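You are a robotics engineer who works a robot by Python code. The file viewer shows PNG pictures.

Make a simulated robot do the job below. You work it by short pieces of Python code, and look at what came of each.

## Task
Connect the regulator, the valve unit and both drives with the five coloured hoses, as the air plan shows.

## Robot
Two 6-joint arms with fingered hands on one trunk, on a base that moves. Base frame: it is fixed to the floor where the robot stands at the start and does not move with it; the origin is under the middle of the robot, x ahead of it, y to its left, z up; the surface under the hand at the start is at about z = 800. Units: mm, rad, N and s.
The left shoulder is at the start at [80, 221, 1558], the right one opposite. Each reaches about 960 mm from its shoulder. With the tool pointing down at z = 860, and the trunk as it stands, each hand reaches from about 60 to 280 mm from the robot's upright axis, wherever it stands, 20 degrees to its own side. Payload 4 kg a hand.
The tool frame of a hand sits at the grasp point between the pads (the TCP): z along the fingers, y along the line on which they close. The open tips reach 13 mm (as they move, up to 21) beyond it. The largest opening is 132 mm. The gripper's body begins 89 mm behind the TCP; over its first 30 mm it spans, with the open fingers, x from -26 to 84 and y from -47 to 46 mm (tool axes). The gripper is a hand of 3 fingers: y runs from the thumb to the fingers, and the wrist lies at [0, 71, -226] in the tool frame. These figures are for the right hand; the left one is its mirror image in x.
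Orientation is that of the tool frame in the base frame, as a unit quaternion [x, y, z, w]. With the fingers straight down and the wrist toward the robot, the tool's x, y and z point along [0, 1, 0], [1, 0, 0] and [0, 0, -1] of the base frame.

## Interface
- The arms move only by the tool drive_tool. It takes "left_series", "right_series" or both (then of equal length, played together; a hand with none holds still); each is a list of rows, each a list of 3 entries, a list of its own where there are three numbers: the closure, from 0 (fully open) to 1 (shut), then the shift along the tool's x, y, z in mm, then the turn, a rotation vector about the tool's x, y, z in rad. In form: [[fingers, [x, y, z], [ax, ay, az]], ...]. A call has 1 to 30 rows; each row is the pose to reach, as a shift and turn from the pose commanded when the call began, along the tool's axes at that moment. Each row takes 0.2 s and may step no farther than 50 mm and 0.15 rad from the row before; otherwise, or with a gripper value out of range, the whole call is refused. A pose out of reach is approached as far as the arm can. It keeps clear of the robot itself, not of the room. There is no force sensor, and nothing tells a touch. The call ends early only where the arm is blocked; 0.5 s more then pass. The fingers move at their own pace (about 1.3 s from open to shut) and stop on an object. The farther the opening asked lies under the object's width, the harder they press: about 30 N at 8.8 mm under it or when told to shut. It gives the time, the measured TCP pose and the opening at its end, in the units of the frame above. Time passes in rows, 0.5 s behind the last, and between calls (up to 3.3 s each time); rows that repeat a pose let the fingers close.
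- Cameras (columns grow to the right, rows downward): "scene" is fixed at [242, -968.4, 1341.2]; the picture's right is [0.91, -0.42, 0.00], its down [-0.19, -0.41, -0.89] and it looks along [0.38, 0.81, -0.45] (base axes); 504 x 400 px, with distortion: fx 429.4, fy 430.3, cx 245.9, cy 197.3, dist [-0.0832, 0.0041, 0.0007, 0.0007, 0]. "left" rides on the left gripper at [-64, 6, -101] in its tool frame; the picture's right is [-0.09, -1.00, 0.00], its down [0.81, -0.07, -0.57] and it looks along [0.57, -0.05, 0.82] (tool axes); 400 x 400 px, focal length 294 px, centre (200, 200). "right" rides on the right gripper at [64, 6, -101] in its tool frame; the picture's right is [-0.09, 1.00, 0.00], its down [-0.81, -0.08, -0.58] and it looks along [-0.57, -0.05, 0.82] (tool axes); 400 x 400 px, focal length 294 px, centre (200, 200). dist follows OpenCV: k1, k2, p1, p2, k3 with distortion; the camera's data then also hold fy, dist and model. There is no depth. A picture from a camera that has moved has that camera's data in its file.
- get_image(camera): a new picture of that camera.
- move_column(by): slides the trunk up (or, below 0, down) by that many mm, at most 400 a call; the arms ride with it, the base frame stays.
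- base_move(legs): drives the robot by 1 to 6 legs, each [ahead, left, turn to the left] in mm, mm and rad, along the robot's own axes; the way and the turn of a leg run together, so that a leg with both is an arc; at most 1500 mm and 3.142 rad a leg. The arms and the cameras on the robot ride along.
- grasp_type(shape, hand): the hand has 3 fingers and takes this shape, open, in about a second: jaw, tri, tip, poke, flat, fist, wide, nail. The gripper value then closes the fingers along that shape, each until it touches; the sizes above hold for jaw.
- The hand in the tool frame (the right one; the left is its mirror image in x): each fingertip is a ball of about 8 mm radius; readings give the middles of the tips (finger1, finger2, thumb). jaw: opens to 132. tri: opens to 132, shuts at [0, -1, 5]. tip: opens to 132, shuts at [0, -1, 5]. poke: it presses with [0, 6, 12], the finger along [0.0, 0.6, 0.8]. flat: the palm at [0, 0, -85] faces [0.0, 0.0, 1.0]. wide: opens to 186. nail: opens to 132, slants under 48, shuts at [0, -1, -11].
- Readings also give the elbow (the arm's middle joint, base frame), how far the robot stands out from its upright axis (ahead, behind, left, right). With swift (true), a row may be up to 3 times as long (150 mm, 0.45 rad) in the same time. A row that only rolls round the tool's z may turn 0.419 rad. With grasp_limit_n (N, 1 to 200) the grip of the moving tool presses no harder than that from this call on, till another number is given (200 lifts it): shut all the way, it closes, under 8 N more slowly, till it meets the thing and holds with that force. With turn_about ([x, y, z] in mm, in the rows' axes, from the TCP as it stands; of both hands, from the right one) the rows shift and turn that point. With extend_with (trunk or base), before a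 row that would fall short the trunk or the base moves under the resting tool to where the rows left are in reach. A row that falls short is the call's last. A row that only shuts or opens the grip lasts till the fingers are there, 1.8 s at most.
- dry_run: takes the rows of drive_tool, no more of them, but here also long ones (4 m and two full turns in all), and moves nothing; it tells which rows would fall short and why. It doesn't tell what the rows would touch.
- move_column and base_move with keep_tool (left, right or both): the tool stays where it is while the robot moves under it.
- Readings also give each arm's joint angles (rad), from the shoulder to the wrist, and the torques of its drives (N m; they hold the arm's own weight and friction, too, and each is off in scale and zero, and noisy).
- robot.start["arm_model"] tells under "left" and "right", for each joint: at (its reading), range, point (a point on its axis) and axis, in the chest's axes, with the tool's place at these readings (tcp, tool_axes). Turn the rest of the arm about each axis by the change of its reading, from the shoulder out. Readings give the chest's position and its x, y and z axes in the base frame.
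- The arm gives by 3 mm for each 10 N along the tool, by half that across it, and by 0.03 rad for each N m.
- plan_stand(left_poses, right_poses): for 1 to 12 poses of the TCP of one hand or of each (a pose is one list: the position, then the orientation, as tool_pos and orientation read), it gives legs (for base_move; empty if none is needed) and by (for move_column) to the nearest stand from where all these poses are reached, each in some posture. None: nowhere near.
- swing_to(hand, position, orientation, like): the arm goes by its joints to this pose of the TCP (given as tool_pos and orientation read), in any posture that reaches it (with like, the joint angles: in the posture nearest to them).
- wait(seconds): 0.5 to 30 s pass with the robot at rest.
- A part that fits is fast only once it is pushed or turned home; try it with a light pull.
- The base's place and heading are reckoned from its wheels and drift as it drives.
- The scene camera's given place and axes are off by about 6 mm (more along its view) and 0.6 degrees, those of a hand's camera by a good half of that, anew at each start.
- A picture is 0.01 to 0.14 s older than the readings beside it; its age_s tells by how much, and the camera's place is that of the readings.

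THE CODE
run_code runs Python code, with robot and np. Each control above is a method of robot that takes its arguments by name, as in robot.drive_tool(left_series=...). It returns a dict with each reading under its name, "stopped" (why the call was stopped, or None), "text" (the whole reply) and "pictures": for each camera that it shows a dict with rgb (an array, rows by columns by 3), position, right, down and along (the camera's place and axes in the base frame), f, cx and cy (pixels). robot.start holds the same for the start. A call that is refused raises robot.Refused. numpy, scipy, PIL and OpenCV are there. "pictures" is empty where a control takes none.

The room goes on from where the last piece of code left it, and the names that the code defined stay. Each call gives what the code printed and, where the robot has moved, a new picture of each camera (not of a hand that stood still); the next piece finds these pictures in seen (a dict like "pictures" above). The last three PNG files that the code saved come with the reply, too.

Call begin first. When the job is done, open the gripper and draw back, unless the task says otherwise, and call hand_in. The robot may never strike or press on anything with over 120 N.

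Request:
begin()

```text
The code runs in /workdir/runs/start0.
t: 0.0
left_tool_pos: [598.3, 220.6, 942.4]
left_orientation: [0.708, 0.707, 0.001, 0.001]
left_opening: 132.0
left_shape: jaw
left_fingertips: [[-12.4, 73.9, 4.4], [11.5, 73.9, 4.3], [0.7, -75.4, 3.7]]
left_joint angles: [0.0, 0.674, 0.0, 0.656, 0.0, -2.023, 0.0]
left_joint torques: [0.13, 19.49, -1.3, 6.72, -0.14, -0.43, -0.26]
left_elbow: [340.6, 222.3, 1289.0]
right_tool_pos: [600.0, -220.6, 942.7]
right_orientation: [0.707, 0.707, -0.001, -0.001]
right_opening: 131.8
right_shape: jaw
right_fingertips: [[11.9, 73.6, 5.0], [-11.8, 74.5, 5.1], [-0.6, -75.1, 3.7]]
right_joint angles: [0.0, 0.677, 0.0, 0.651, 0.0, -2.023, 0.0]
right_joint torques: [0.83, 22.9, 1.29, 7.72, 0.04, -0.54, -0.01]
right_elbow: [343.9, -223.0, 1287.1]
trunk travel left (down, up): [-811.0, 29.0]
robot x, y, heading: [-4.5, 0.9, 0.004]
stands out: [726.0, 290.0, 293.0, 293.0]
chest position: [5.6, 0.2, 1559.1]
chest axes: [[1.0, 0.0, -0.0036], [0.0, 1.0, 0.0], [0.0036, 0.0, 1.0]]
at 0 s; pictures: scene, right, left
```

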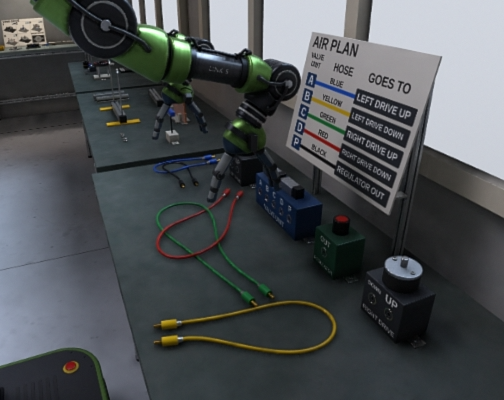

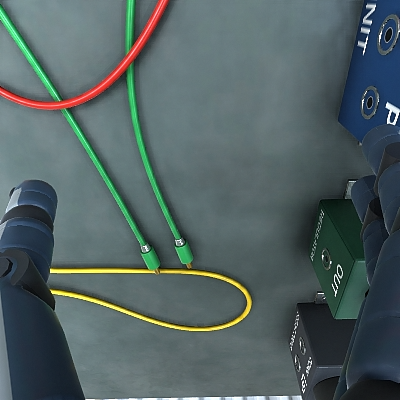

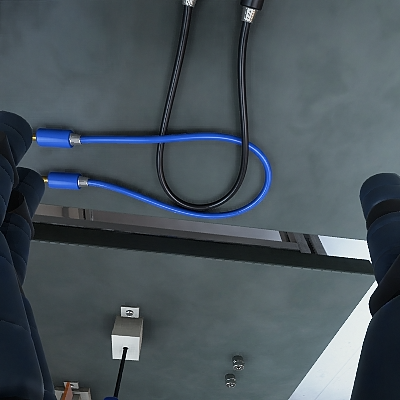

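```python
from PIL import Image
import json
print(robot.start.keys())
for k,v in robot.start['pictures'].items():
    print(k,{a:(b if a!='rgb' else b.shape) for a,b in v.items()})
print(robot.start['arm_model'])
def save(p,name,s=3,box=None):
    im=Image.fromarray(p['rgb'] if isinstance(p,dict) else p)
    if box: im=im.crop(box)
    im=im.resize((int(im.width*s),int(im.height*s)),Image.LANCZOS); im.save(name)
save(robot.start['pictures']['scene'],'a.png',3)
save(robot.start['pictures']['scene'],'b.png',5,(240,20,460,240))
```

```text
dict_keys(['stopped', 'text', 't', 'left_tool_pos', 'left_orientation', 'left_opening', 'left_shape', 'left_fingertips', 'left_joint angles', 'left_joint torques', 'left_elbow', 'right_tool_pos', 'right_orientation', 'right_opening', 'right_shape', 'right_fingertips', 'right_joint angles', 'right_joint torques', 'right_elbow', 'trunk travel left (down, up)', 'robot x, y, heading', 'stands out', 'chest position', 'chest axes', 'pictures', 'arm_model'])
scene {'position': array([ 242. , -968.4, 1341.2]), 'right': array([ 0.9069, -0.4214,  0.    ]), 'down': array([-0.1902, -0.4093, -0.8923]), 'along': array([ 0.3761,  0.8092, -0.4514]), 'f': 429.4, 'cx': 245.9, 'cy': 197.3, 'fy': 430.3, 'dist': array([-0.0832,  0.0041,  0.0007,  0.0007,  0.    ]), 'model': 'radial', 'age_s': 0.03, 'rgb': (400, 504, 3)}
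right {'position': array([ 606.7, -155.7, 1044.8]), 'right': array([ 0.9957, -0.0924, -0.0017]), 'down': array([-0.0745, -0.8146,  0.5752]), 'along': array([-0.0545, -0.5726, -0.8181]), 'f': 294.4, 'cx': 200.0, 'cy': 200.0, 'age_s': 0.033, 'rgb': (400, 400, 3)}
left {'position': array([ 605.5,  156.8, 1043.5]), 'right': array([-9.957e-01, -9.190e-02,  8.000e-04]), 'down': array([-0.0749,  0.8157,  0.5736]), 'along': array([-0.0534,  0.5711, -0.8191]), 'f': 294.4, 'cx': 200.0, 'cy': 200.0, 'age_s': 0.05, 'rgb': (400, 400, 3)}
{'left': {'at': [0.0, 0.6737, 0.0, 0.65624, 0.0, -2.02353, -0.0007], 'range': [[-1.8675, 1.8675], [-1.15192, 2.16421], [0.0, 0.0], [0.03491, 2.56563], [-2.86234, 2.86234], [-2.00713, 2.00713], [-3.00197, 3.00197]], 'point': [[74.0, 220.8, 104.0], [74.4, 220.8, 0.4], [144.9, 220.8, -87.3], [339.0, 220.9, -268.1], [436.4, 220.9, -330.7], [662.5, 220.9, -385.3], [617.9, 220.9, -439.3]], 'axis': [[-0.0036, 0.0, 1.0], [0.0001, -1.0, 0.0], [0.0, 0.0, 0.0], [0.0001, -1.0, 0.0], [-0.972, -0.0001, 0.2351], [0.0001, -1.0, 0.0], [0.6365, 0.0, 0.7713]], 'slides': [False, False, False, False, False, False, False], 'tcp': [593.6, 220.8, -611.5], 'tool_axes': [[0.0005, 1.0, -0.0004], [1.0, -0.0005, 0.0081], [0.0081, -0.0004, -1.0]]}, 'right': {'at': [0.0, 0.67649, 0.0, 0.65136, 0.0, -2.02353, 0.0], 'range': [[-1.8675, 1.8675], [-1.15192, 2.16421], [0.0, 0.0], [0.03491, 2.56563], [-2.86234, 2.86234], [-2.00713, 2.00713], [-3.00197, 3.00197]], 'point': [[74.0, -220.8, 104.0], [74.4, -220.8, 0.4], [145.2, -220.8, -87.1], [339.7, -220.8, -267.3], [437.0, -220.8, -330.1], [663.0, -220.8, -385.3], [618.3, -220.8, -439.2]], 'axis': [[0.0036, 0.0, -1.0], [0.0, -1.0, 0.0], [0.0, 0.0, 0.0], [0.0, -1.0, 0.0], [0.9715, 0.0, -0.2371], [0.0, -1.0, 0.0001], [-0.6382, -0.0001, -0.7699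]], 'slides': [False, False, False, False, False, False, False], 'tcp': [593.6, -220.8, -611.3], 'tool_axes': [[0.0, 1.0, -0.0001], [1.0, 0.0, 0.006], [0.006, -0.0001, -1.0]]}}
at 0 s; pictures: a.png, b.png
```

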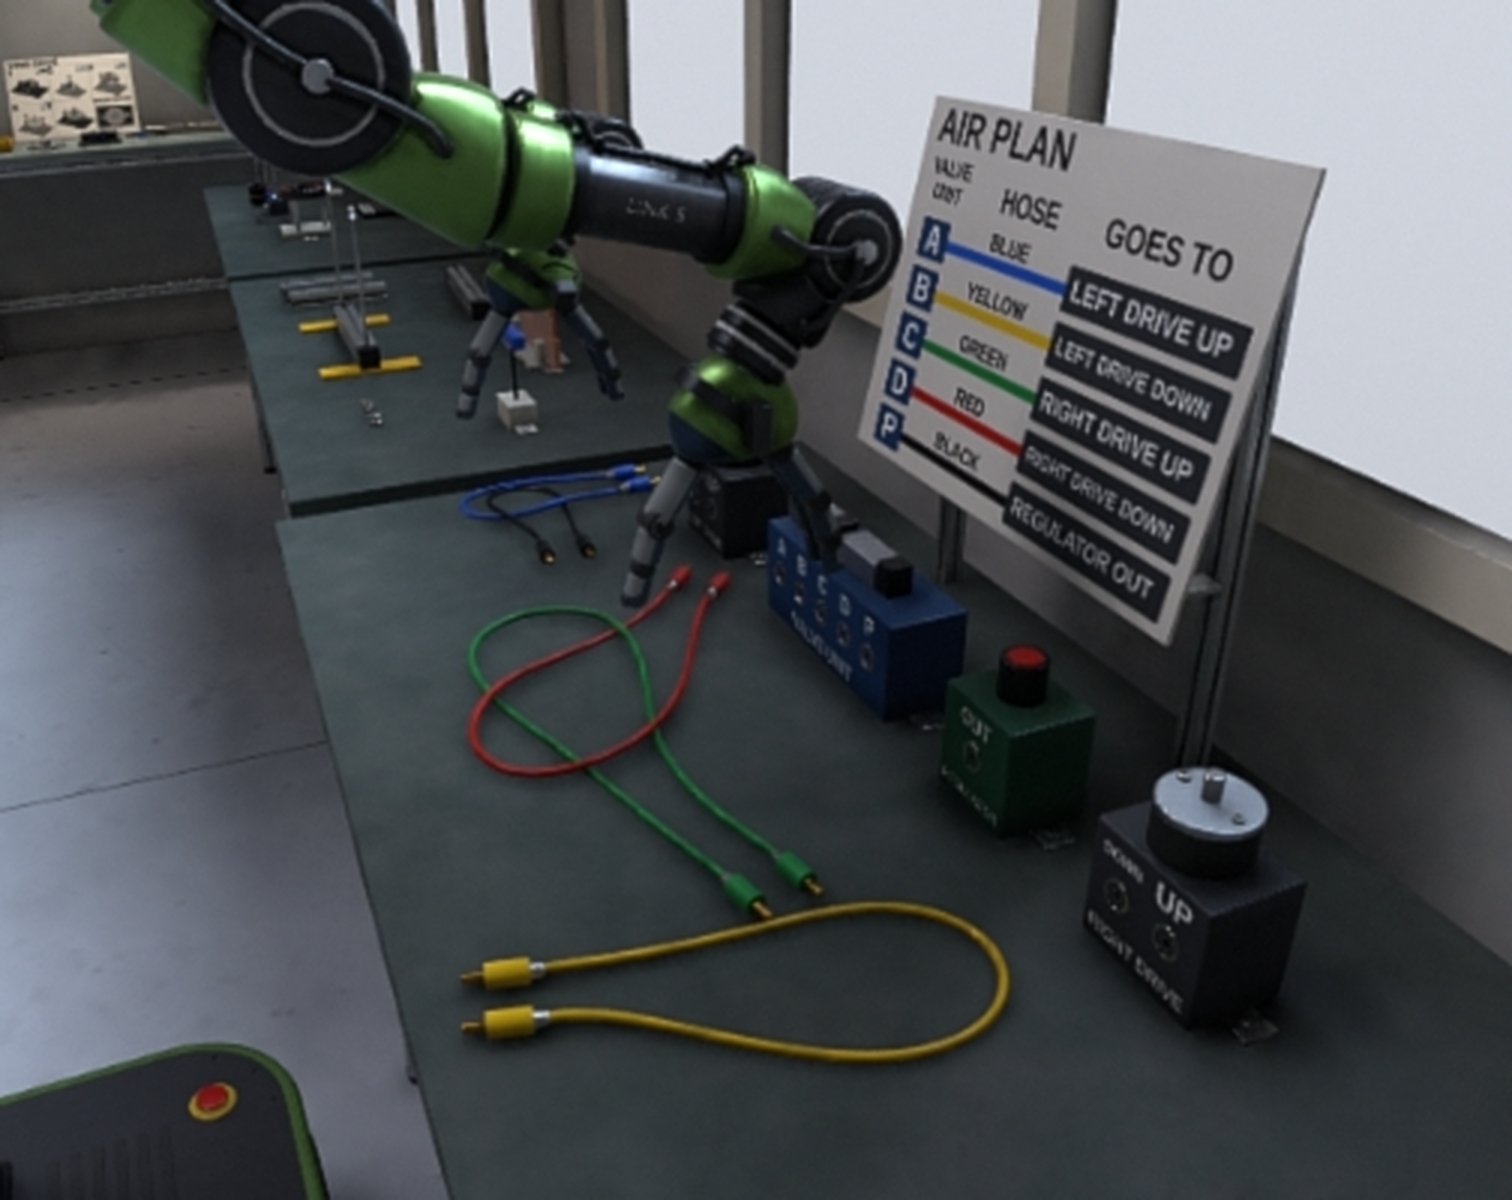

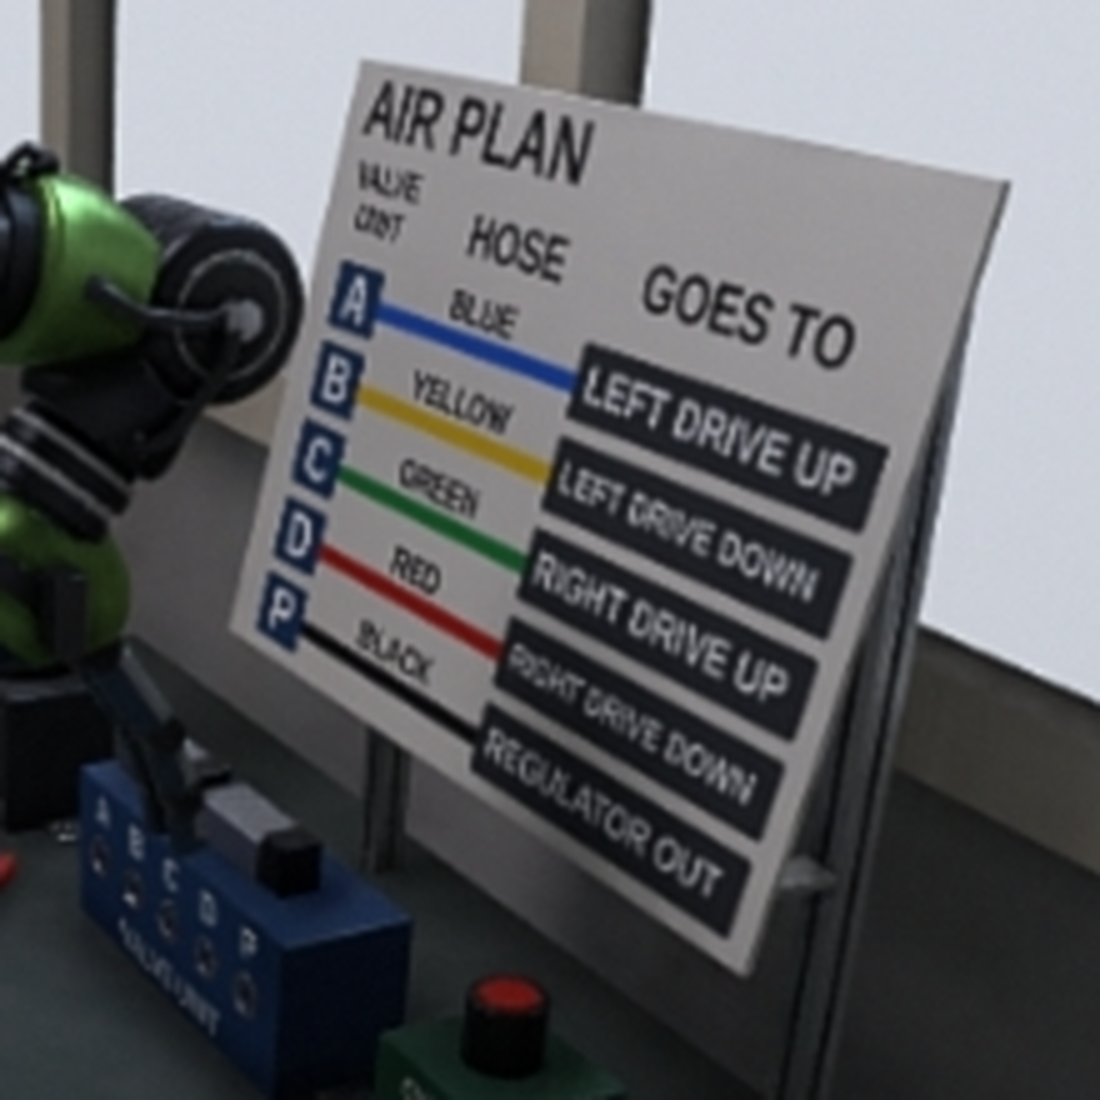

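```python
import cv2
from scipy.spatial.transform import Rotation as Rot
from scipy.optimize import least_squares
np.set_printoptions(precision=2,suppress=True,linewidth=160)
def camR(c): return np.array([c['right'],c['down'],c['along']]).T
def ray(c,u,v):
    if 'dist' in c and c.get('dist') is not None:
        K=np.array([[c['f'],0,c['cx']],[0,c.get('fy',c['f']),c['cy']],[0,0,1]])
        x,y=cv2.undistortPoints(np.array([[[u,v]]],float),K,np.array(c['dist']))[0,0]
    else: x,y=(u-c['cx'])/c['f'],(v-c['cy'])/c['f']
    d=camR(c)@np.array([x,y,1.]); return np.array(c['position']),d/np.linalg.norm(d)
def onpl(c,u,v,val,ax=2):
    o,d=ray(c,u,v); return o+d*(val-o[ax])/d[ax]
def proj(c,P):
    q=camR(c).T@(np.array(P,float)-c['position']); x,y=q[0]/q[2],q[1]/q[2]
    if 'dist' in c and c.get('dist') is not None:
        k1,k2,p1,p2,k3=c['dist']; r2=x*x+y*y; k=1+k1*r2+k2*r2*r2
        x,y=x*k+2*p1*x*y+p2*(r2+2*x*x),y*k+p1*(r2+2*y*y)+2*p2*x*y
    return np.array([c['cx']+c['f']*x,c['cy']+c.get('fy',c['f'])*y])
def tri(obs):
    A=np.zeros((3,3));b=np.zeros(3)
    for c,u,v in obs:
        o,d=ray(c,u,v);M=np.eye(3)-np.outer(d,d);A+=M;b+=M@o
    P=np.linalg.solve(A,b)
    return P,[proj(c,P)-[u,v] for c,u,v in obs]
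S0=robot.start['pictures']['scene'];R0=robot.start['pictures']['right'];L0=robot.start['pictures']['left']
for n,(u,v) in dict(y1=(507,972),y2=(510,1022),g1=(743,891),g2=(793,867),r1=(680,577),r2=(719,584),k1=(545,551),k2=(585,545),b1=(625,471),b2=(636,484),yl=(1005,975),redloop=(475,730),grloop=(560,610)).items():
    print(n,onpl(S0,u/3,v/3,808))
for n,(u,v) in dict(valveFR=(886,720),valveFL=(768,605),regFR=(1003,835),regFL=(941,775),rdFR=(1194,1028),rdFL=(1085,930),ldFR=(725,560),ldFL=(690,527),edge1=(277,522),edge2=(450,1195),edge3=(660,470)).items():
    print(n,onpl(S0,u/3,v/3,800))
print(tri([(S0,743/3,891/3),(R0,151,260)]),tri([(S0,793/3,867/3),(R0,184,254)]))
print(tri([(S0,625/3,471/3),(L0,62,181)]),tri([(S0,636/3,484/3),(L0,53,138)]))
print(tri([(S0,866/3,657/3),(R0,371,101)]),tri([(S0,843/3,633/3),(R0,390,34)]),tri([(S0,972/3,757/3),(R0,327,259)]))
```

```text
y1 [ 357.65 -400.16  808.  ]
y2 [ 348.11 -439.09  808.  ]
g1 [ 513.52 -392.08  808.  ]
g2 [ 552.91 -384.29  808.  ]
r1 [650.17  38.3  808.  ]
r2 [677.34   9.45 808.  ]
k1 [552.26 147.51 808.  ]
k2 [592.46 144.18 808.  ]
b1 [698.02 314.31 808.  ]
b2 [695.39 272.6  808.  ]
yl [ 619.63 -524.73  808.  ]
redloop [ 407.47 -138.71  808.  ]
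grloop [527.14  21.97 808.  ]
valveFR [ 704.72 -246.96  800.  ]
valveFL [706.86 -33.83 800.  ]
regFR [ 702.53 -406.26  800.  ]
regFL [ 702.96 -328.11  800.  ]
rdFR [ 697.16 -600.24  800.  ]
rdFL [ 692.9  -507.22  800.  ]
ldFR [710.73  69.6  800.  ]
ldFL [710.71 157.09 800.  ]
edge1 [320.39 355.17 800.  ]
edge2 [ 289.96 -530.64  800.  ]
edge3 [742.33 319.41 800.  ]
(array([ 520.46, -395.56,  809.1 ]), [array([ 4.14, -0.37]), array([-6.65, -1.77])]) (array([ 559.53, -387.82,  810.24]), [array([ 3.94, -0.78]), array([-6.59, -2.14])])
(array([706.21, 307.41, 813.48]), [array([ 2.97, -1.19]), array([12.93,  0.8 ])]) (array([704.38, 265.28, 814.55]), [array([ 3.32, -1.51]), array([16.06,  1.43])])
(array([ 705.64, -221.82,  847.6 ]), [array([ 2.6 , -1.65]), array([-11.56,  -2.68])]) (array([ 706.49, -183.43,  849.4 ]), [array([ 2.52, -1.53]), array([-13.23,  -2.09])]) (array([ 702.17, -370.49,  846.01]), [array([ 2.26, -1.65]), array([-6.01, -2.82])])
at 0 s; pictures: none, as the robot has not moved
```

```python
AM=robot.start['arm_model']
ST=dict(robot.start)
def fk(h,q,chest=None):
    m=AM[h];R=np.eye(3);t=np.zeros(3);pts=[]
    for i in range(7):
        a=np.array(m['axis'][i]);p=np.array(m['point'][i])
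        pts.append(R@p+t)
        if i==2: continue
        Ri=Rot.from_rotvec(a/np.linalg.norm(a)*(q[i]-m['at'][i])).as_matrix()
        t=R@(p-Ri@p)+t;R=R@Ri
    P=R@np.array(m['tcp'])+t;RT=R@np.array(m['tool_axes']).T
    if chest is not None:
        cp,cR=chest;P=cR@P+cp;RT=cR@RT;pts=[cR@x+cp for x in pts]
    return P,RT,pts
def chest_now(dz=0,dy=0,dx=0): return (np.array(ST['chest position'])+[dx,dy,dz],np.array(ST['chest axes']).T)
IDX=[0,1,3,4,5,6]
def ik(h,P,R,chest,q0):
    rg=np.array(AM[h]['range'])[IDX]
    def full(x): q=np.zeros(7);q[IDX]=x;return q
    def f(x):
        p,r,_=fk(h,full(x),chest);return np.r_[p-P,200*Rot.from_matrix(r@R.T).as_rotvec()]
    x0=np.clip(np.array(q0)[IDX],rg[:,0]+1e-3,rg[:,1]-1e-3)
    s=least_squares(f,x0,bounds=(rg[:,0],rg[:,1]),max_nfev=60)
    return full(s.x),np.linalg.norm(s.fun)
def Rpsi(h,psi,pitch=0,roll=0):
    # tool down, plug (camera's look direction) heading psi deg; pitch>0: fingers lean forward (toward the plug tip); roll about plug axis
    a=np.radians(psi);d=np.array([np.cos(a),np.sin(a),0]);z=np.array([0,0,-1.])
    x=-d if h=='right' else d
    R=np.array([x,np.cross(z,x),z]).T
    l=np.cross([0,0,1.],d)
    return Rot.from_rotvec(d*np.radians(roll)).as_matrix()@Rot.from_rotvec(-l*np.radians(pitch)).as_matrix()@R
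print(Rpsi('right',0,20))
for dz in (0,-150,-250,-350):
  print('dz',dz)
  for P in ([680,-220,848],[680,-70,848],[680,-560,848],[520,-390,810],[350,-420,810],[600,140,810]):
    q=np.array(AM['right']['at']);out=[]
    for psi in (-60,-30,0,30,60):
        q,e=ik('right',np.array(P),Rpsi('right',psi),chest_now(dz),q);out.append('%d:%.0f'%(psi,e))
        if psi==0:q0=q
    q=np.array(AM['right']['at'])
    for psi in (-90,-120,-150,-180):
        q,e=ik('right',np.array(P),Rpsi('right',psi),chest_now(dz),q);out.append('%d:%.0f'%(psi,e))
    print(P,out,q0)
```

```text
[[-0.94  0.    0.34]
 [ 0.    1.    0.  ]
 [-0.34  0.   -0.94]]
dz 0
[680, -220, 848] ['-60:70', '-30:58', '0:40', '30:21', '60:4', '-90:74', '-120:70', '-150:57', '-180:40'] [-0.11  0.77  0.    0.21 -0.78 -1.07 -1.04]
[680, -70, 848] ['-60:83', '-30:75', '0:59', '30:41', '60:23', '-90:84', '-120:75', '-150:60', '-180:42'] [-0.34  0.79  0.    0.21 -0.69 -1.15 -0.88]
[680, -560, 848] ['-60:111', '-30:94', '0:76', '30:62', '60:57', '-90:122', '-120:126', '-150:122', '-180:110'] [ 0.44  0.79  0.    0.21 -0.96 -0.69 -1.33]
[520, -390, 810] ['-60:11', '-30:2', '0:21', '30:40', '60:52', '-90:21', '-120:22', '-150:16', '-180:3'] [ 0.21  0.71  0.    0.03 -0.95 -0.92 -1.11]
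[350, -420, 810] ['-60:0', '-30:0', '0:0', '30:0', '60:23', '-90:0', '-120:0', '-150:0', '-180:0'] [ 0.44 -0.13  0.    1.37 -0.74 -1.04 -1.69]
[600, 140, 810] ['-60:110', '-30:107', '0:97', '30:81', '60:64', '-90:105', '-120:93', '-150:76', '-180:59'] [-0.68  0.76  0.    0.21 -0.54 -1.17 -0.62]
dz -150
[680, -220, 848] ['-60:14', '-30:0', '0:18', '30:41', '60:60', '-90:19', '-120:14', '-150:0', '-180:18'] [-0.12  1.06  0.    0.03 -0.72 -1.34 -1.19]
[680, -70, 848] ['-60:28', '-30:19', '0:1', '30:19', '60:41', '-90:29', '-120:19', '-150:2', '-180:18'] [-0.35  0.99  0.    0.21 -0.65 -1.5  -1.07]
[680, -560, 848] ['-60:54', '-30:34', '0:12', '30:4', '60:13', '-90:68', '-120:72', '-150:67', '-180:53'] [ 0.42  0.99  0.    0.21 -0.77 -0.98 -1.62]
[520, -390, 810] ['-60:7', '-30:0', '0:0', '30:0', '60:0', '-90:40', '-120:40', '-150:24', '-180:0'] [ 0.22  0.19  0.    1.46 -0.68 -1.49 -1.79]
[350, -420, 810] ['-60:4', '-30:0', '0:0', '30:0', '60:31', '-90:49', '-120:71', '-150:62', '-180:26'] [ 0.44 -0.22  0.    1.9  -0.63 -1.38 -1.99]
[600, 140, 810] ['-60:50', '-30:47', '0:34', '30:15', '60:5', '-90:44', '-120:29', '-150:8', '-180:11'] [-0.69  0.95  0.    0.21 -0.52 -1.52 -0.76]
dz -250
[680, -220, 848] ['-60:10', '-30:24', '0:46', '30:69', '60:89', '-90:5', '-120:10', '-150:25', '-180:46'] [-0.12  1.2   0.    0.03 -0.7  -1.55 -1.32]
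[680, -70, 848] ['-60:3', '-30:5', '0:24', '30:47', '60:69', '-90:4', '-120:4', '-150:23', '-180:46'] [-0.36  1.21  0.    0.03 -0.65 -1.62 -1.12]
[680, -560, 848] ['-60:29', '-30:8', '0:14', '30:32', '60:42', '-90:43', '-120:48', '-150:43', '-180:28'] [ 0.42  1.22  0.    0.03 -0.73 -1.11 -1.7 ]
[520, -390, 810] ['-60:85', '-30:104', '0:127', '30:150', '60:164', '-90:76', '-120:76', '-150:80', '-180:96'] [ 0.2   1.06  0.    0.03 -0.74 -1.54 -1.59]
[350, -420, 810] ['-60:46', '-30:0', '0:0', '30:0', '60:37', '-90:164', '-120:166', '-150:164', '-180:165'] [ 0.44 -0.18  0.    2.16 -0.62 -1.62 -2.17]
[600, 140, 810] ['-60:22', '-30:18', '0:5', '30:13', '60:36', '-90:15', '-120:0', '-150:20', '-180:43'] [-0.69  1.08  0.    0.21 -0.53 -1.74 -0.85]
dz -350
[680, -220, 848] ['-60:39', '-30:42', '0:64', '30:88', '60:107', '-90:52', '-120:39', '-150:43', '-180:64'] [-0.12  1.34  0.    0.03 -0.7  -1.72 -1.45]
[680, -70, 848] ['-60:33', '-30:23', '0:42', '30:65', '60:87', '-90:33', '-120:22', '-150:40', '-180:64'] [-0.35  1.35  0.    0.03 -0.66 -1.79 -1.24]
[680, -560, 848] ['-60:12', '-30:7', '0:31', '30:50', '60:60', '-90:28', '-120:34', '-150:27', '-180:12'] [ 0.42  1.36  0.    0.03 -0.68 -1.28 -1.83]
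[520, -390, 810] ['-60:119', '-30:130', '0:154', '30:175', '60:188', '-90:130', '-120:133', '-150:122', '-180:123'] [ 0.21  1.21  0.    0.03 -0.72 -1.73 -1.75]
[350, -420, 810] ['-60:215', '-30:224', '0:247', '30:266', '60:275', '-90:222', '-120:234', '-150:228', '-180:217'] [ 0.42  1.09  0.    0.03 -0.72 -1.81 -1.95]
[600, 140, 810] ['-60:7', '-30:0', '0:13', '30:34', '60:58', '-90:3', '-120:19', '-150:42', '-180:65'] [-0.69  1.3   0.    0.03 -0.54 -1.84 -0.89]
at 0 s; pictures: none, as the robot has not moved
```

```python
def ik2(h,P,R,chest,q0):
    best=None
    for seed in (q0,np.array([q0[0],0.3,0,1.4,q0[4],q0[5],q0[6]])):
        rg=np.array(AM[h]['range'])[IDX].copy();rg[2,0]=0.25
        def full(x): q=np.zeros(7);q[IDX]=x;return q
        def f(x):
            p,r,_=fk(h,full(x),chest);return np.r_[p-P,200*Rot.from_matrix(r@R.T).as_rotvec()]
        x0=np.clip(np.array(seed)[IDX],rg[:,0]+1e-3,rg[:,1]-1e-3)
        s=least_squares(f,x0,bounds=(rg[:,0],rg[:,1]),max_nfev=60)
        r=(full(s.x),np.linalg.norm(s.fun))
        if best is None or r[1]<best[1]:best=r
        if best[1]<0.5:break
    return best
for dz in (-100,-180,-250):
  print('dz',dz)
  for P in ([680,-220,848],[680,-70,848],[680,-560,848],[520,-390,810],[350,-420,810],[600,140,810]):
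    q=np.array(AM['right']['at']);out=[]
    for psi in (-60,-30,0,30,60):
        q,e=ik2('right',np.array(P),Rpsi('right',psi),chest_now(dz),q);out.append('%d:%.0f'%(psi,e))
        if psi==0:q0=q
    q=np.array(AM['right']['at'])
    for psi in (-90,-120,-150,-180):
        q,e=ik2('right',np.array(P),Rpsi('right',psi),chest_now(dz),q);out.append('%d:%.0f'%(psi,e))
    print(P,out,q0)
```

```text
dz -100
[680, -220, 848] ['-60:30', '-30:17', '0:0', '30:0', '60:0', '-90:35', '-120:30', '-150:17', '-180:0'] [-0.12  0.8   0.    0.43 -0.71 -1.38 -1.26]
[680, -70, 848] ['-60:44', '-30:35', '0:18', '30:0', '60:0', '-90:45', '-120:36', '-150:19', '-180:0'] [-0.35  0.9   0.    0.25 -0.65 -1.4  -1.02]
[680, -560, 848] ['-60:70', '-30:51', '0:30', '30:13', '60:10', '-90:83', '-120:88', '-150:83', '-180:70'] [ 0.43  0.9   0.    0.25 -0.81 -0.89 -1.55]
[520, -390, 810] ['-60:0', '-30:0', '0:0', '30:0', '60:0', '-90:1', '-120:4', '-150:0', '-180:0'] [ 0.22  0.2   0.    1.29 -0.69 -1.37 -1.69]
[350, -420, 810] ['-60:0', '-30:0', '0:0', '30:0', '60:28', '-90:24', '-120:44', '-150:36', '-180:2'] [ 0.44 -0.21  0.    1.75 -0.65 -1.26 -1.9 ]
[600, 140, 810] ['-60:67', '-30:64', '0:53', '30:35', '60:14', '-90:61', '-120:47', '-150:28', '-180:7'] [-0.69  0.87  0.    0.25 -0.52 -1.42 -0.72]
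dz -180
[680, -220, 848] ['-60:6', '-30:0', '0:0', '30:0', '60:0', '-90:11', '-120:5', '-150:0', '-180:0'] [-0.12  0.67  0.    0.91 -0.7  -1.65 -1.49]
[680, -70, 848] ['-60:20', '-30:10', '0:0', '30:0', '60:0', '-90:20', '-120:11', '-150:0', '-180:0'] [-0.35  0.85  0.    0.58 -0.65 -1.68 -1.21]
[680, -560, 848] ['-60:45', '-30:25', '0:3', '30:0', '60:15', '-90:59', '-120:64', '-150:59', '-180:45'] [ 0.42  1.01  0.    0.25 -0.73 -1.06 -1.69]
[520, -390, 810] ['-60:24', '-30:0', '0:0', '30:0', '60:0', '-90:54', '-120:53', '-150:43', '-180:0'] [ 0.22  0.19  0.    1.55 -0.68 -1.56 -1.84]
[350, -420, 810] ['-60:18', '-30:0', '0:0', '30:0', '60:33', '-90:63', '-120:85', '-150:76', '-180:39'] [ 0.44 -0.22  0.    1.99 -0.62 -1.45 -2.04]
[600, 140, 810] ['-60:41', '-30:37', '0:25', '30:5', '60:0', '-90:34', '-120:19', '-150:0', '-180:0'] [-0.69  0.97  0.    0.25 -0.52 -1.61 -0.79]
dz -250
[680, -220, 848] ['-60:13', '-30:8', '0:0', '30:0', '60:0', '-90:23', '-120:13', '-150:8', '-180:0'] [-0.12  0.67  0.    1.12 -0.72 -1.81 -1.62]
[680, -70, 848] ['-60:8', '-30:3', '0:0', '30:0', '60:0', '-90:9', '-120:3', '-150:0', '-180:0'] [-0.35  0.8   0.    0.88 -0.68 -1.88 -1.36]
[680, -560, 848] ['-60:29', '-30:8', '0:0', '30:0', '60:19', '-90:43', '-120:49', '-150:43', '-180:28'] [ 0.42  0.89  0.    0.71 -0.65 -1.33 -1.92]
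[520, -390, 810] ['-60:60', '-30:0', '0:0', '30:0', '60:0', '-90:91', '-120:94', '-150:81', '-180:25'] [ 0.22  0.22  0.    1.71 -0.69 -1.71 -1.97]
[350, -420, 810] ['-60:46', '-30:0', '0:0', '30:0', '60:37', '-90:93', '-120:116', '-150:106', '-180:68'] [ 0.44 -0.18  0.    2.16 -0.62 -1.62 -2.17]
[600, 140, 810] ['-60:22', '-30:18', '0:5', '30:0', '60:0', '-90:15', '-120:0', '-150:0', '-180:0'] [-0.69  1.07  0.    0.25 -0.53 -1.76 -0.86]
at 0 s; pictures: none, as the robot has not moved
```

```python
def upd(r):
    for k,v in r.items():
        if k not in('pictures',): ST[k]=v
    return r
def meas(h): return np.array(ST[h+'_tool_pos'],float),Rot.from_quat(ST[h+'_orientation']).as_matrix()
CMD={h:meas(h) for h in('left','right')}
GR={'left':0.,'right':0.}
def mkrows(h,way,step=40,astep=0.13):
    P0,R0_=CMD[h];rows=[];Pa,Ra,ga=P0,R0_,GR[h]
    for w in way:
        Pb=Pa if w[0] is None else np.array(w[0],float);Rb=Ra if w[1] is None else w[1]
        gb=ga if len(w)<3 or w[2] is None else w[2]
        rv=Rot.from_matrix(Ra.T@Rb).as_rotvec()
        n=max(1,int(np.ceil(max(np.linalg.norm(Pb-Pa)/step,np.linalg.norm(rv)/astep)-1e-9)))
        for i in range(1,n+1):
            s=i/n;rows.append((Pa+(Pb-Pa)*s,Ra@Rot.from_rotvec(rv*s).as_matrix(),gb))
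        Pa,Ra,ga=Pb,Rb,gb
    return rows
def rel(h,rows):
    P0,R0_=CMD[h]
    return [[float(g),[float(x) for x in R0_.T@(P-P0)],[float(x) for x in Rot.from_matrix(R0_.T@R).as_rotvec()]] for P,R,g in rows]
LAST={}
def path(h,way,step=40,astep=0.13,quiet=False,**kw):
    rows=mkrows(h,way,step,astep)
    while rows:
        # keep each call's total turn under ~2.5 rad
        n=min(30,len(rows))
        for i in range(n):
            if np.linalg.norm(Rot.from_matrix(CMD[h][1].T@rows[i][1]).as_rotvec())>2.4: n=i;break
        ch,rows=rows[:n],rows[n:]
        r=upd(robot.drive_tool(**{h+'_series':rel(h,ch)},**kw));LAST['r']=r
        GR[h]=ch[-1][2];CMD[h]=(ch[-1][0],ch[-1][1])
        p,R=meas(h);e=p-CMD[h][0];ea=Rot.from_matrix(R@CMD[h][1].T).as_rotvec()
        if r['stopped'] or np.linalg.norm(e)>12:
            print('STOP',h,r['stopped'],'err',e,ea);print(r['text'][:600]);CMD[h]=meas(h);return False
    if not quiet: print(h,'at',p,'err',e,'deg',np.degrees(ea),'open',ST[h+'_opening'],'q',np.array(ST[h+'_joint angles']))
    return True
def go(h,P=None,R=None,g=None,**kw): return path(h,[(P,R,g)],**kw)
def dry(h,way):
    P0,R0_=CMD[h];rows=mkrows(h,way,120,0.4)
    r=robot.dry_run(**{h+'_series':rel(h,rows)});print(r['text']);return r
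def img(c): return robot.get_image(camera=c)['pictures'][c]
go('right',[540,-260,990],Rpsi('right',0))
go('left',[540,240,990],Rpsi('left',0))
r=upd(robot.move_column(by=-180,keep_tool='both'));print(r['text'])
```

```text
STOP right None err [ 60.6  39.2 -47.5] [-0.    0.   -1.55]
t: 0.8
left_tool_pos: [597.9, 220.6, 942.0]
left_orientation: [0.708, 0.707, 0.001, 0.0]
left_opening: 132.0
left_shape: jaw
left_fingertips: [[-12.4, 73.9, 4.4], [11.5, 73.9, 4.3], [0.7, -75.4, 3.7]]
left_joint angles: [0.0, 0.674, 0.0, 0.654, 0.0, -2.023, 0.0]
left_joint torques: [0.16, 19.2, -1.57, 5.99, -0.1, -0.42, -0.17]
left_elbow: [340.6, 222.3, 1289.0]
right_tool_pos: [600.6, -220.8, 942.5]
right_orientation: [0.699, 0.715, -0.001, -0.001]
right_opening: 131.8
right_shape: jaw
right_fingertips: [[11.9, 73.6, 5.0], [-11.8, 74.5, 5.1], [-0.6, -75.1, 3.7]]
right_joint angles: [-0.002, 0.
STOP left None err [ 60.8 -18.5 -47.8] [ 0.   -0.    1.54]
t: 1.4
left_tool_pos: [600.8, 221.5, 942.2]
left_orientation: [0.717, 0.697, 0.0, -0.001]
left_opening: 132.0
left_shape: jaw
left_fingertips: [[-12.4, 73.9, 4.4], [11.5, 73.9, 4.3], [0.7, -75.4, 3.7]]
left_joint angles: [-0.002, 0.675, 0.0, 0.654, -0.017, -2.025, -0.028]
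left_joint torques: [-0.4, 19.55, -1.86, 6.15, -0.22, -0.41, -0.21]
left_elbow: [341.7, 218.6, 1287.8]
left hand out of reach, approached as far as the arm can: row 1 (row 1: joint 5 at its end (1 is at the shoulder); short by 6.0 mm and 0.087 rad)
right_tool_pos: [600.6, -220.8, 942.5]
right_orientation: [0.699, 0.715, -0.00
t: 2.1
left_tool_pos: [600.6, 220.1, 940.7]
left_orientation: [0.717, 0.697, 0.0, -0.001]
left_opening: 132.0
left_shape: jaw
left_fingertips: [[-12.4, 73.9, 4.4], [11.5, 73.9, 4.3], [0.7, -75.4, 3.7]]
left_joint angles: [-0.003, 0.682, 0.0, 0.635, -0.017, -2.014, -0.026]
left_joint torques: [0.2, 19.94, -1.54, 5.94, -0.12, -0.27, -0.18]
left_elbow: [345.6, 220.3, 1290.1]
left hand out of reach, approached as far as the arm can: row 1
right_tool_pos: [602.9, -221.0, 941.5]
right_orientation: [0.699, 0.715, -0.001, -0.001]
right_opening: 131.8
right_shape: jaw
right_fingertips: [[11.9, 73.6, 5.0], [-11.8, 74.5, 5.1], [-0.6, -75.1, 3.7]]
right_joint angles: [-0.002, 0.691, 0.0, 0.623, -0.014, -2.011, -0.021]
right_joint torques: [0.54, 23.45, 1.43, 7.48, 0.05, -0.47, 0.0]
right_elbow: [347.4, -220.7, 1292.3]
trunk travel left (down, up): [-809.0, 31.0]
robot x, y, heading: [-4.5, 0.9, 0.004]
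stands out: [728.0, 290.0, 293.0, 293.0]
chest position: [5.7, 0.2, 1559.1]
chest axes: [[1.0, 0.0, -0.0036], [0.0, 1.0, 0.0], [0.0036, 0.0, 1.0]]
at 2 s; pictures: scene
```

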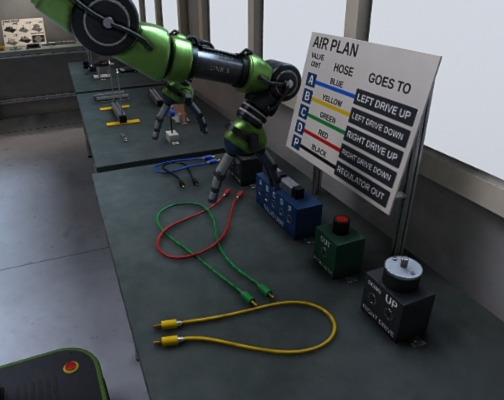

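```python
def qnow(h): return np.array(ST[h+'_joint angles'])
def jway(h,P,R,n=8,q1=None,lift=0,show=True):
    ch=chest_now();q0=qnow(h)
    q1,e=ik2(h,np.array(P,float),R,ch,q0 if q1 is None else q1)
    if show:print('q target',q1,'e %.1f'%e)
    p0,r0,_=fk(h,q0,ch);d0=CMD[h][0]-p0;a0=Rot.from_matrix(CMD[h][1]@r0.T).as_rotvec()
    way=[]
    for i in range(1,n):
        s=i/n;p,r,_=fk(h,q0+(q1-q0)*s,ch)
        way.append((p+d0*(1-s)+[0,0,lift*np.sin(np.pi*s)],Rot.from_rotvec(a0*(1-s)).as_matrix()@r))
    way.append((np.array(P,float),R))
    if show:print(np.array([w[0] for w in way]).T)
    return way
CMD={h:meas(h) for h in('left','right')}
wr=jway('right',[540,-260,970],Rpsi('right',0));wl=jway('left',[540,240,970],Rpsi('left',0))
dry('right',wr);dry('left',wl)
```

```text
q target [-0.07  0.21  0.    1.45 -0.7  -1.69 -1.58] e 0.0
[[ 608.72  610.19  607.26  600.16  589.31  575.26  558.63  540.  ]
 [-219.41 -218.43 -218.74 -221.05 -225.96 -233.95 -245.3  -260.  ]
 [ 936.02  933.64  933.85  936.32  940.93  947.81  957.31  970.  ]]
q target [-0.11  0.22  0.    1.44 -0.7  -1.71 -1.55] e 0.0
[[605.9  607.04 604.03 597.1  586.66 573.27 557.52 540.  ]
 [216.19 212.86 210.8  210.71 213.21 218.78 227.7  240.  ]
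 [935.76 933.73 934.18 936.79 941.46 948.31 957.67 970.  ]]
every row is in reach
right fingertips at the last pose, as now bent (base frame): [[524.0, -186.0, 966.0], [548.0, -186.0, 966.0], [536.0, -335.0, 967.0]]
every row is in reach
left fingertips at the last pose, as now bent (base frame): [[526.0, 167.0, 967.0], [550.0, 167.0, 967.0], [539.0, 316.0, 968.0]]
at 2 s; pictures: scene
```

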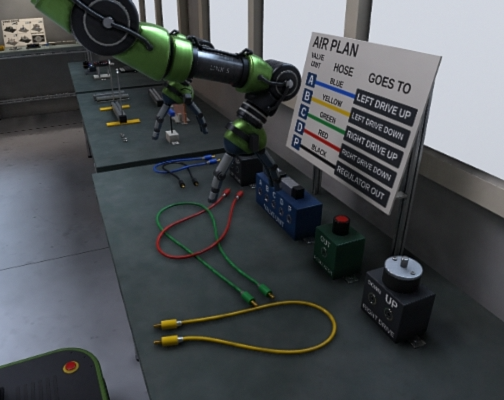

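```python
ok=path('right',wr) and path('left',wl)
if ok:
    r=upd(robot.move_column(by=-160,keep_tool='both'));print(r['text'])
```

```text
right at [ 538.7 -260.8  971.6] err [-1.3 -0.8  1.6] deg [0.   0.11 0.23] open 131.8 q [-0.07  0.2   0.    1.48 -0.7  -1.7  -1.59]
left at [539.6 242.3 972.1] err [-0.4  2.3  2.1] deg [ 0.    0.11 -0.11] open 132.0 q [-0.11  0.21  0.    1.47 -0.7  -1.72 -1.56]
t: 12.2
left_tool_pos: [538.4, 243.1, 974.2]
left_orientation: [1.0, -0.001, -0.001, 0.0]
left_opening: 132.0
left_shape: jaw
left_fingertips: [[-12.4, 73.9, 4.4], [11.5, 73.9, 4.3], [0.7, -75.4, 3.7]]
left_joint angles: [-0.108, 0.267, 0.0, 1.768, -0.775, -1.986, -1.808]
left_joint torques: [0.24, 12.77, -1.88, 6.57, -0.42, 0.29, -0.07]
left_elbow: [216.5, 206.0, 1080.9]
left hand out of reach, approached as far as the arm can: row 1
right_tool_pos: [539.2, -260.3, 972.1]
right_orientation: [0.0, 1.0, 0.0, 0.0]
right_opening: 131.8
right_shape: jaw
right_fingertips: [[11.9, 73.6, 5.0], [-11.8, 74.5, 5.1], [-0.6, -75.1, 3.7]]
right_joint angles: [-0.068, 0.26, 0.0, 1.773, -0.766, -1.958, -1.833]
right_joint torques: [1.26, 16.56, 1.22, 7.97, -0.46, 0.15, 0.0]
right_elbow: [212.6, -215.1, 1079.1]
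trunk travel left (down, up): [-684.0, 156.0]
robot x, y, heading: [-4.5, 0.9, 0.004]
stands out: [588.0, 290.0, 329.0, 347.0]
chest position: [3.7, -0.1, 1432.8]
chest axes: [[1.0, 0.0, -0.0027], [0.0, 1.0, 0.0001], [0.0027, -0.0001, 1.0]]
at 12 s; pictures: scene, right, left
```

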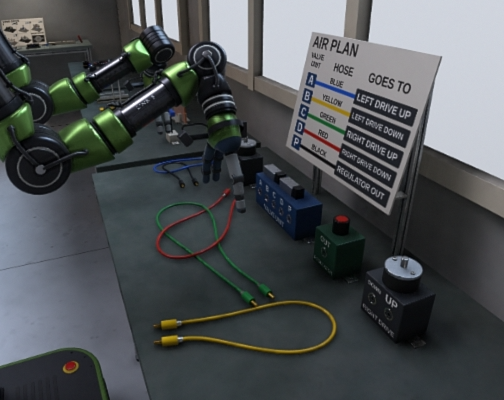

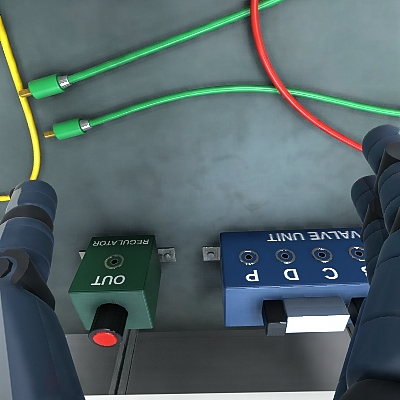

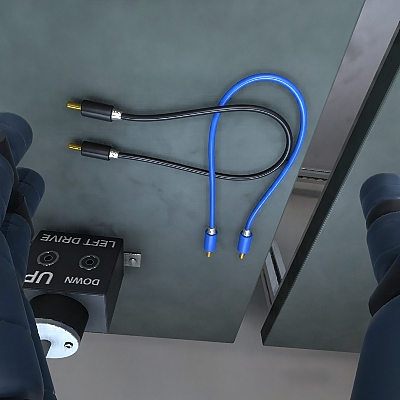

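```python
CMD={h:meas(h) for h in('left','right')}
V={}
def snap(h,name):
    r=robot.get_image(camera=h);c=dict(r['pictures'][h])
    if h+'_tool_pos' in r: upd(r)
    c['tp'],c['tR']=meas(h) if h!='scene' else (None,None);c['h']=h;V[name]=c;return c
def mont(names,fn,s=1.5,cols=3):
    ims=[cv2.resize(V[n]['rgb'],None,fx=s,fy=s,interpolation=cv2.INTER_CUBIC) for n in names]
    for im,n in zip(ims,names): cv2.putText(im,n,(5,20),0,0.7,(255,255,0),2)
    while len(ims)%cols: ims.append(np.zeros_like(ims[0]))
    Image.fromarray(np.vstack([np.hstack(ims[i:i+cols]) for i in range(0,len(ims),cols)])).save(fn)
print(robot.get_image(camera='right').keys())
snap('right','r0');snap('left','l0')
for n,P,a in [('r1',[620,-200,900],(0,0)),('r2',[640,-140,880],(0,0)),('r3',[600,-170,870],(0,25)),('r4',[620,-250,900],(30,10)),('r5',[620,-150,900],(-25,10)),('r6',[630,-370,880],(0,0)),('r7',[620,-520,890],(0,10)),('r8',[580,-460,900],(-20,20))]:
    if not go('right',P,Rpsi('right',*a)): break
    snap('right',n)
mont([n for n in V if n[0]=='r'],'a.png',1.25)
```

```text
dict_keys(['stopped', 'text', 'taken', 'pictures'])
right at [ 621.1 -199.   900.3] err [1.1 1.  0.3] deg [0.   0.11 0.  ] open 131.8 q [-0.17  0.46  0.    1.25 -0.71 -1.79 -1.53]
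right at [ 640.3 -139.1  880.7] err [0.3 0.9 0.7] deg [-0.11  0.11  0.11] open 131.8 q [-0.27  0.57  0.    1.02 -0.69 -1.76 -1.38]
right at [ 600.3 -169.6  872.2] err [0.3 0.4 2.2] deg [-0.02 -0.07  0.11] open 131.8 q [-0.28  0.15  0.    1.55 -0.79 -1.53 -1.17]
right at [ 618.4 -249.8  901.6] err [-1.6  0.2  1.6] deg [-0.28 -0.05 -0.14] open 131.8 q [-0.03  0.24  0.    1.58 -0.55 -1.34 -2.01]
right at [ 618.5 -150.5  900.5] err [-1.5 -0.5  0.5] deg [-0.34  0.08 -0.09] open 131.8 q [-0.28  0.48  0.    1.22 -0.68 -2.   -0.98]
right at [ 628.6 -368.5  879. ] err [-1.4  1.5 -1. ] deg [-0.23  0.23  0.23] open 131.8 q [ 0.14  0.48  0.    1.17 -0.69 -1.54 -1.73]
right at [ 619.9 -520.   890.6] err [-0.1  0.   0.6] deg [-0.01  0.13  0.11] open 131.8 q [ 0.43  0.47  0.    1.2  -0.59 -1.25 -1.87]
right at [ 579.3 -459.7  900.7] err [-0.7  0.3  0.7] deg [ 0.18 -0.26  0.16] open 131.8 q [ 0.32  0.25  0.    1.54 -0.71 -1.48 -1.46]
at 25 s; pictures: scene, right, a.png
```

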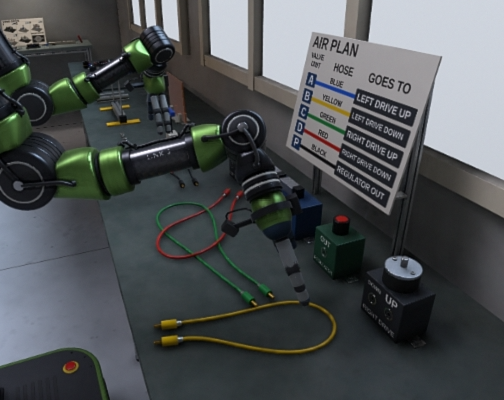

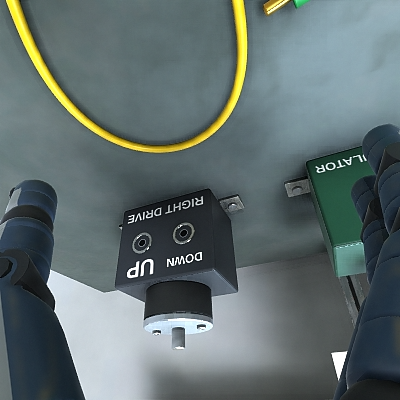

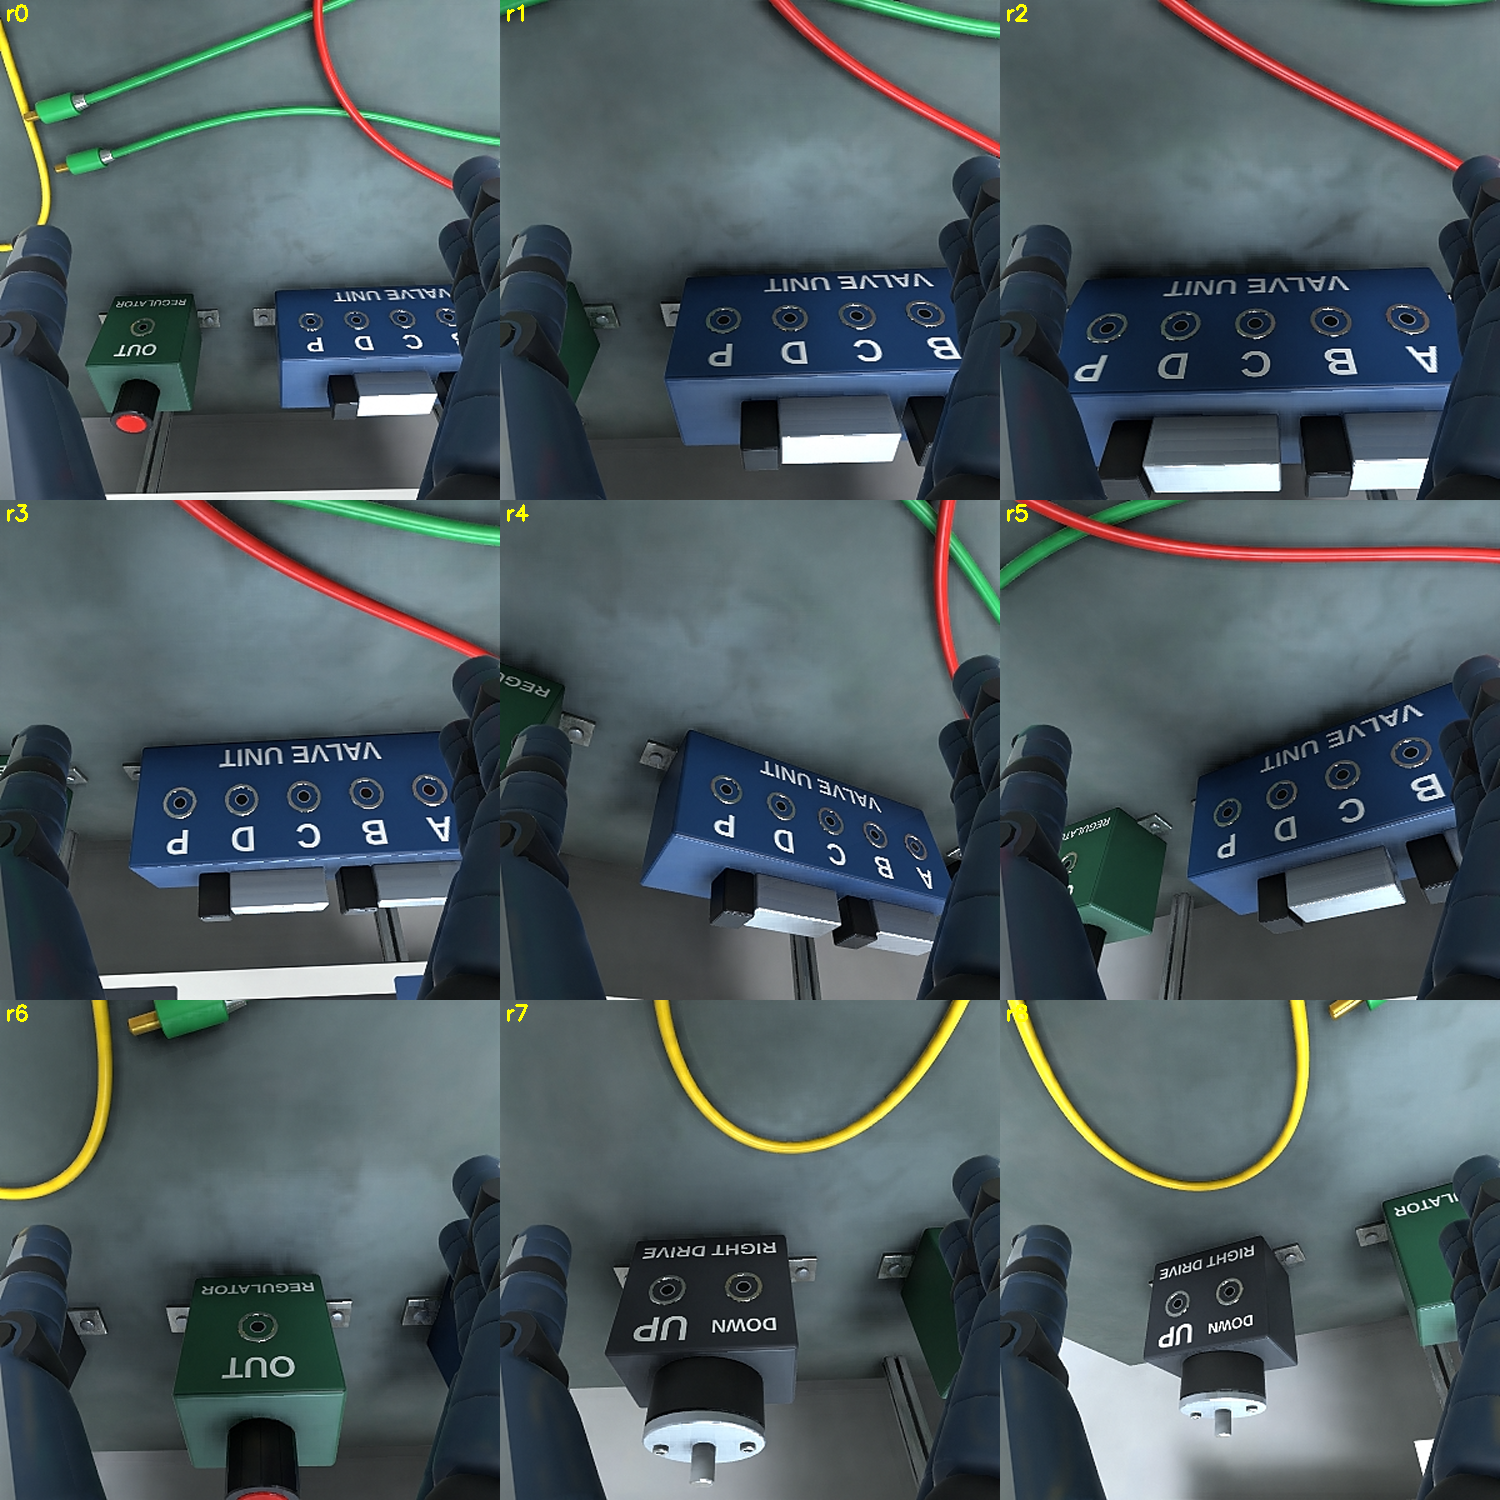

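```python
def m2p(n,x,y,s=1.25):
    i=int(n[1]);return ((x-(i%3)*400*s+0.5)/s-0.5,(y-(i//3)*400*s+0.5)/s-0.5)
raw={'P':{'r0':(310,321),'r1':(723,320),'r2':(1106,326),'r3':(179,803),'r4':(725,789),'r5':(1227,812)},
'D':{'r0':(356,320),'r1':(789,318),'r2':(1180,325),'r3':(241,800),'r4':(781,805),'r5':(1281,795)},
'C':{'r0':(402,318),'r1':(856,316),'r2':(1255,323),'r3':(303,796),'r4':(830,820),'r5':(1342,774)},
'B':{'r1':(924,314),'r2':(1331,321),'r3':(366,793),'r4':(875,834),'r5':(1410,752)},
'A':{'r2':(1408,319),'r3':(429,789),'r4':(915,847)},
'O':{'r0':(142,326),'r6':(257,1326),'r5':(1068,862)},
'RU':{'r7':(666,1289),'r8':(1177,1303)},'RD':{'r7':(743,1286),'r8':(1228,1291)}}
OB={k:{n:m2p(n,*p) for n,p in d.items()} for k,d in raw.items()}
SK={}
for k,d in OB.items():
    P,res=tri([(V[n],*p) for n,p in d.items()]);SK[k]=P;print(k,P,np.array(res).round(1).tolist())
def rect(c,C,e1,e2,half=16,res=0.2):
    g=np.arange(-half,half+1e-6,res);A,B=np.meshgrid(g,g)
    W=np.array(C)+A[...,None]*np.array(e1)+B[...,None]*np.array(e2)
    q=(W-c['position'])@camR(c)
    mx=(c['cx']+c['f']*q[...,0]/q[...,2]).astype('f');my=(c['cy']+c['f']*q[...,1]/q[...,2]).astype('f')
    return cv2.remap(c['rgb'],mx,my,cv2.INTER_CUBIC)
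rows=[]
for k in('P','D','C'):
    rows.append(np.hstack([rect(V[n],onpl(V[n],*p,SK[k][0],0),[0,-1,0],[0,0,-1],res=0.14) for n,p in OB[k].items()]))
Image.fromarray(np.vstack(rows)).save('a.png')
c=V['r0'];print(c['tR'].T@(c['position']-c['tp']),c['tR'].T@camR(c))
c=V['r4'];print(c['tR'].T@(c['position']-c['tp']),c['tR'].T@camR(c))
```

```text
P [ 714.35 -223.33  845.54] [[0.5, 0.6], [0.7, 1.0], [-0.6, 0.6], [-1.2, -0.5], [0.2, -0.2], [-0.2, -1.3]]
D [ 715.43 -183.8   846.27] [[0.2, 0.3], [1.5, 1.0], [-1.1, -0.4], [-1.1, -0.2], [-0.4, 0.7], [-0.0, -1.8]]
C [ 717.32 -144.36  845.85] [[-0.1, 0.5], [1.9, 0.6], [-1.1, -1.0], [-0.8, 0.0], [-0.4, 0.5], [0.0, -1.3]]
B [ 718.72 -105.09  846.41] [[2.4, 0.7], [-1.4, -1.1], [-1.1, 0.3], [-0.7, 0.5], [0.5, -1.3]]
A [721.79 -64.07 845.55] [[0.2, -1.1], [0.2, 0.5], [-0.5, 0.2]]
O [ 711.12 -373.84  841.69] [[0.1, 0.6], [-0.1, -0.2], [-0.2, -0.5]]
RU [ 703.09 -577.64  841.86] [[0.2, 0.4], [-0.3, -0.2]]
RD [ 702.94 -532.63  843.27] [[0.0, 0.1], [-0.1, -0.0]]
[  65.     5.6 -101.3] [[-0.09 -0.82 -0.57]
 [ 1.   -0.07 -0.05]
 [ 0.   -0.57  0.82]]
[  64.45    4.83 -102.12] [[-0.09 -0.81 -0.57]
 [ 1.   -0.08 -0.05]
 [-0.   -0.58  0.82]]
at 25 s; pictures: a.png
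```

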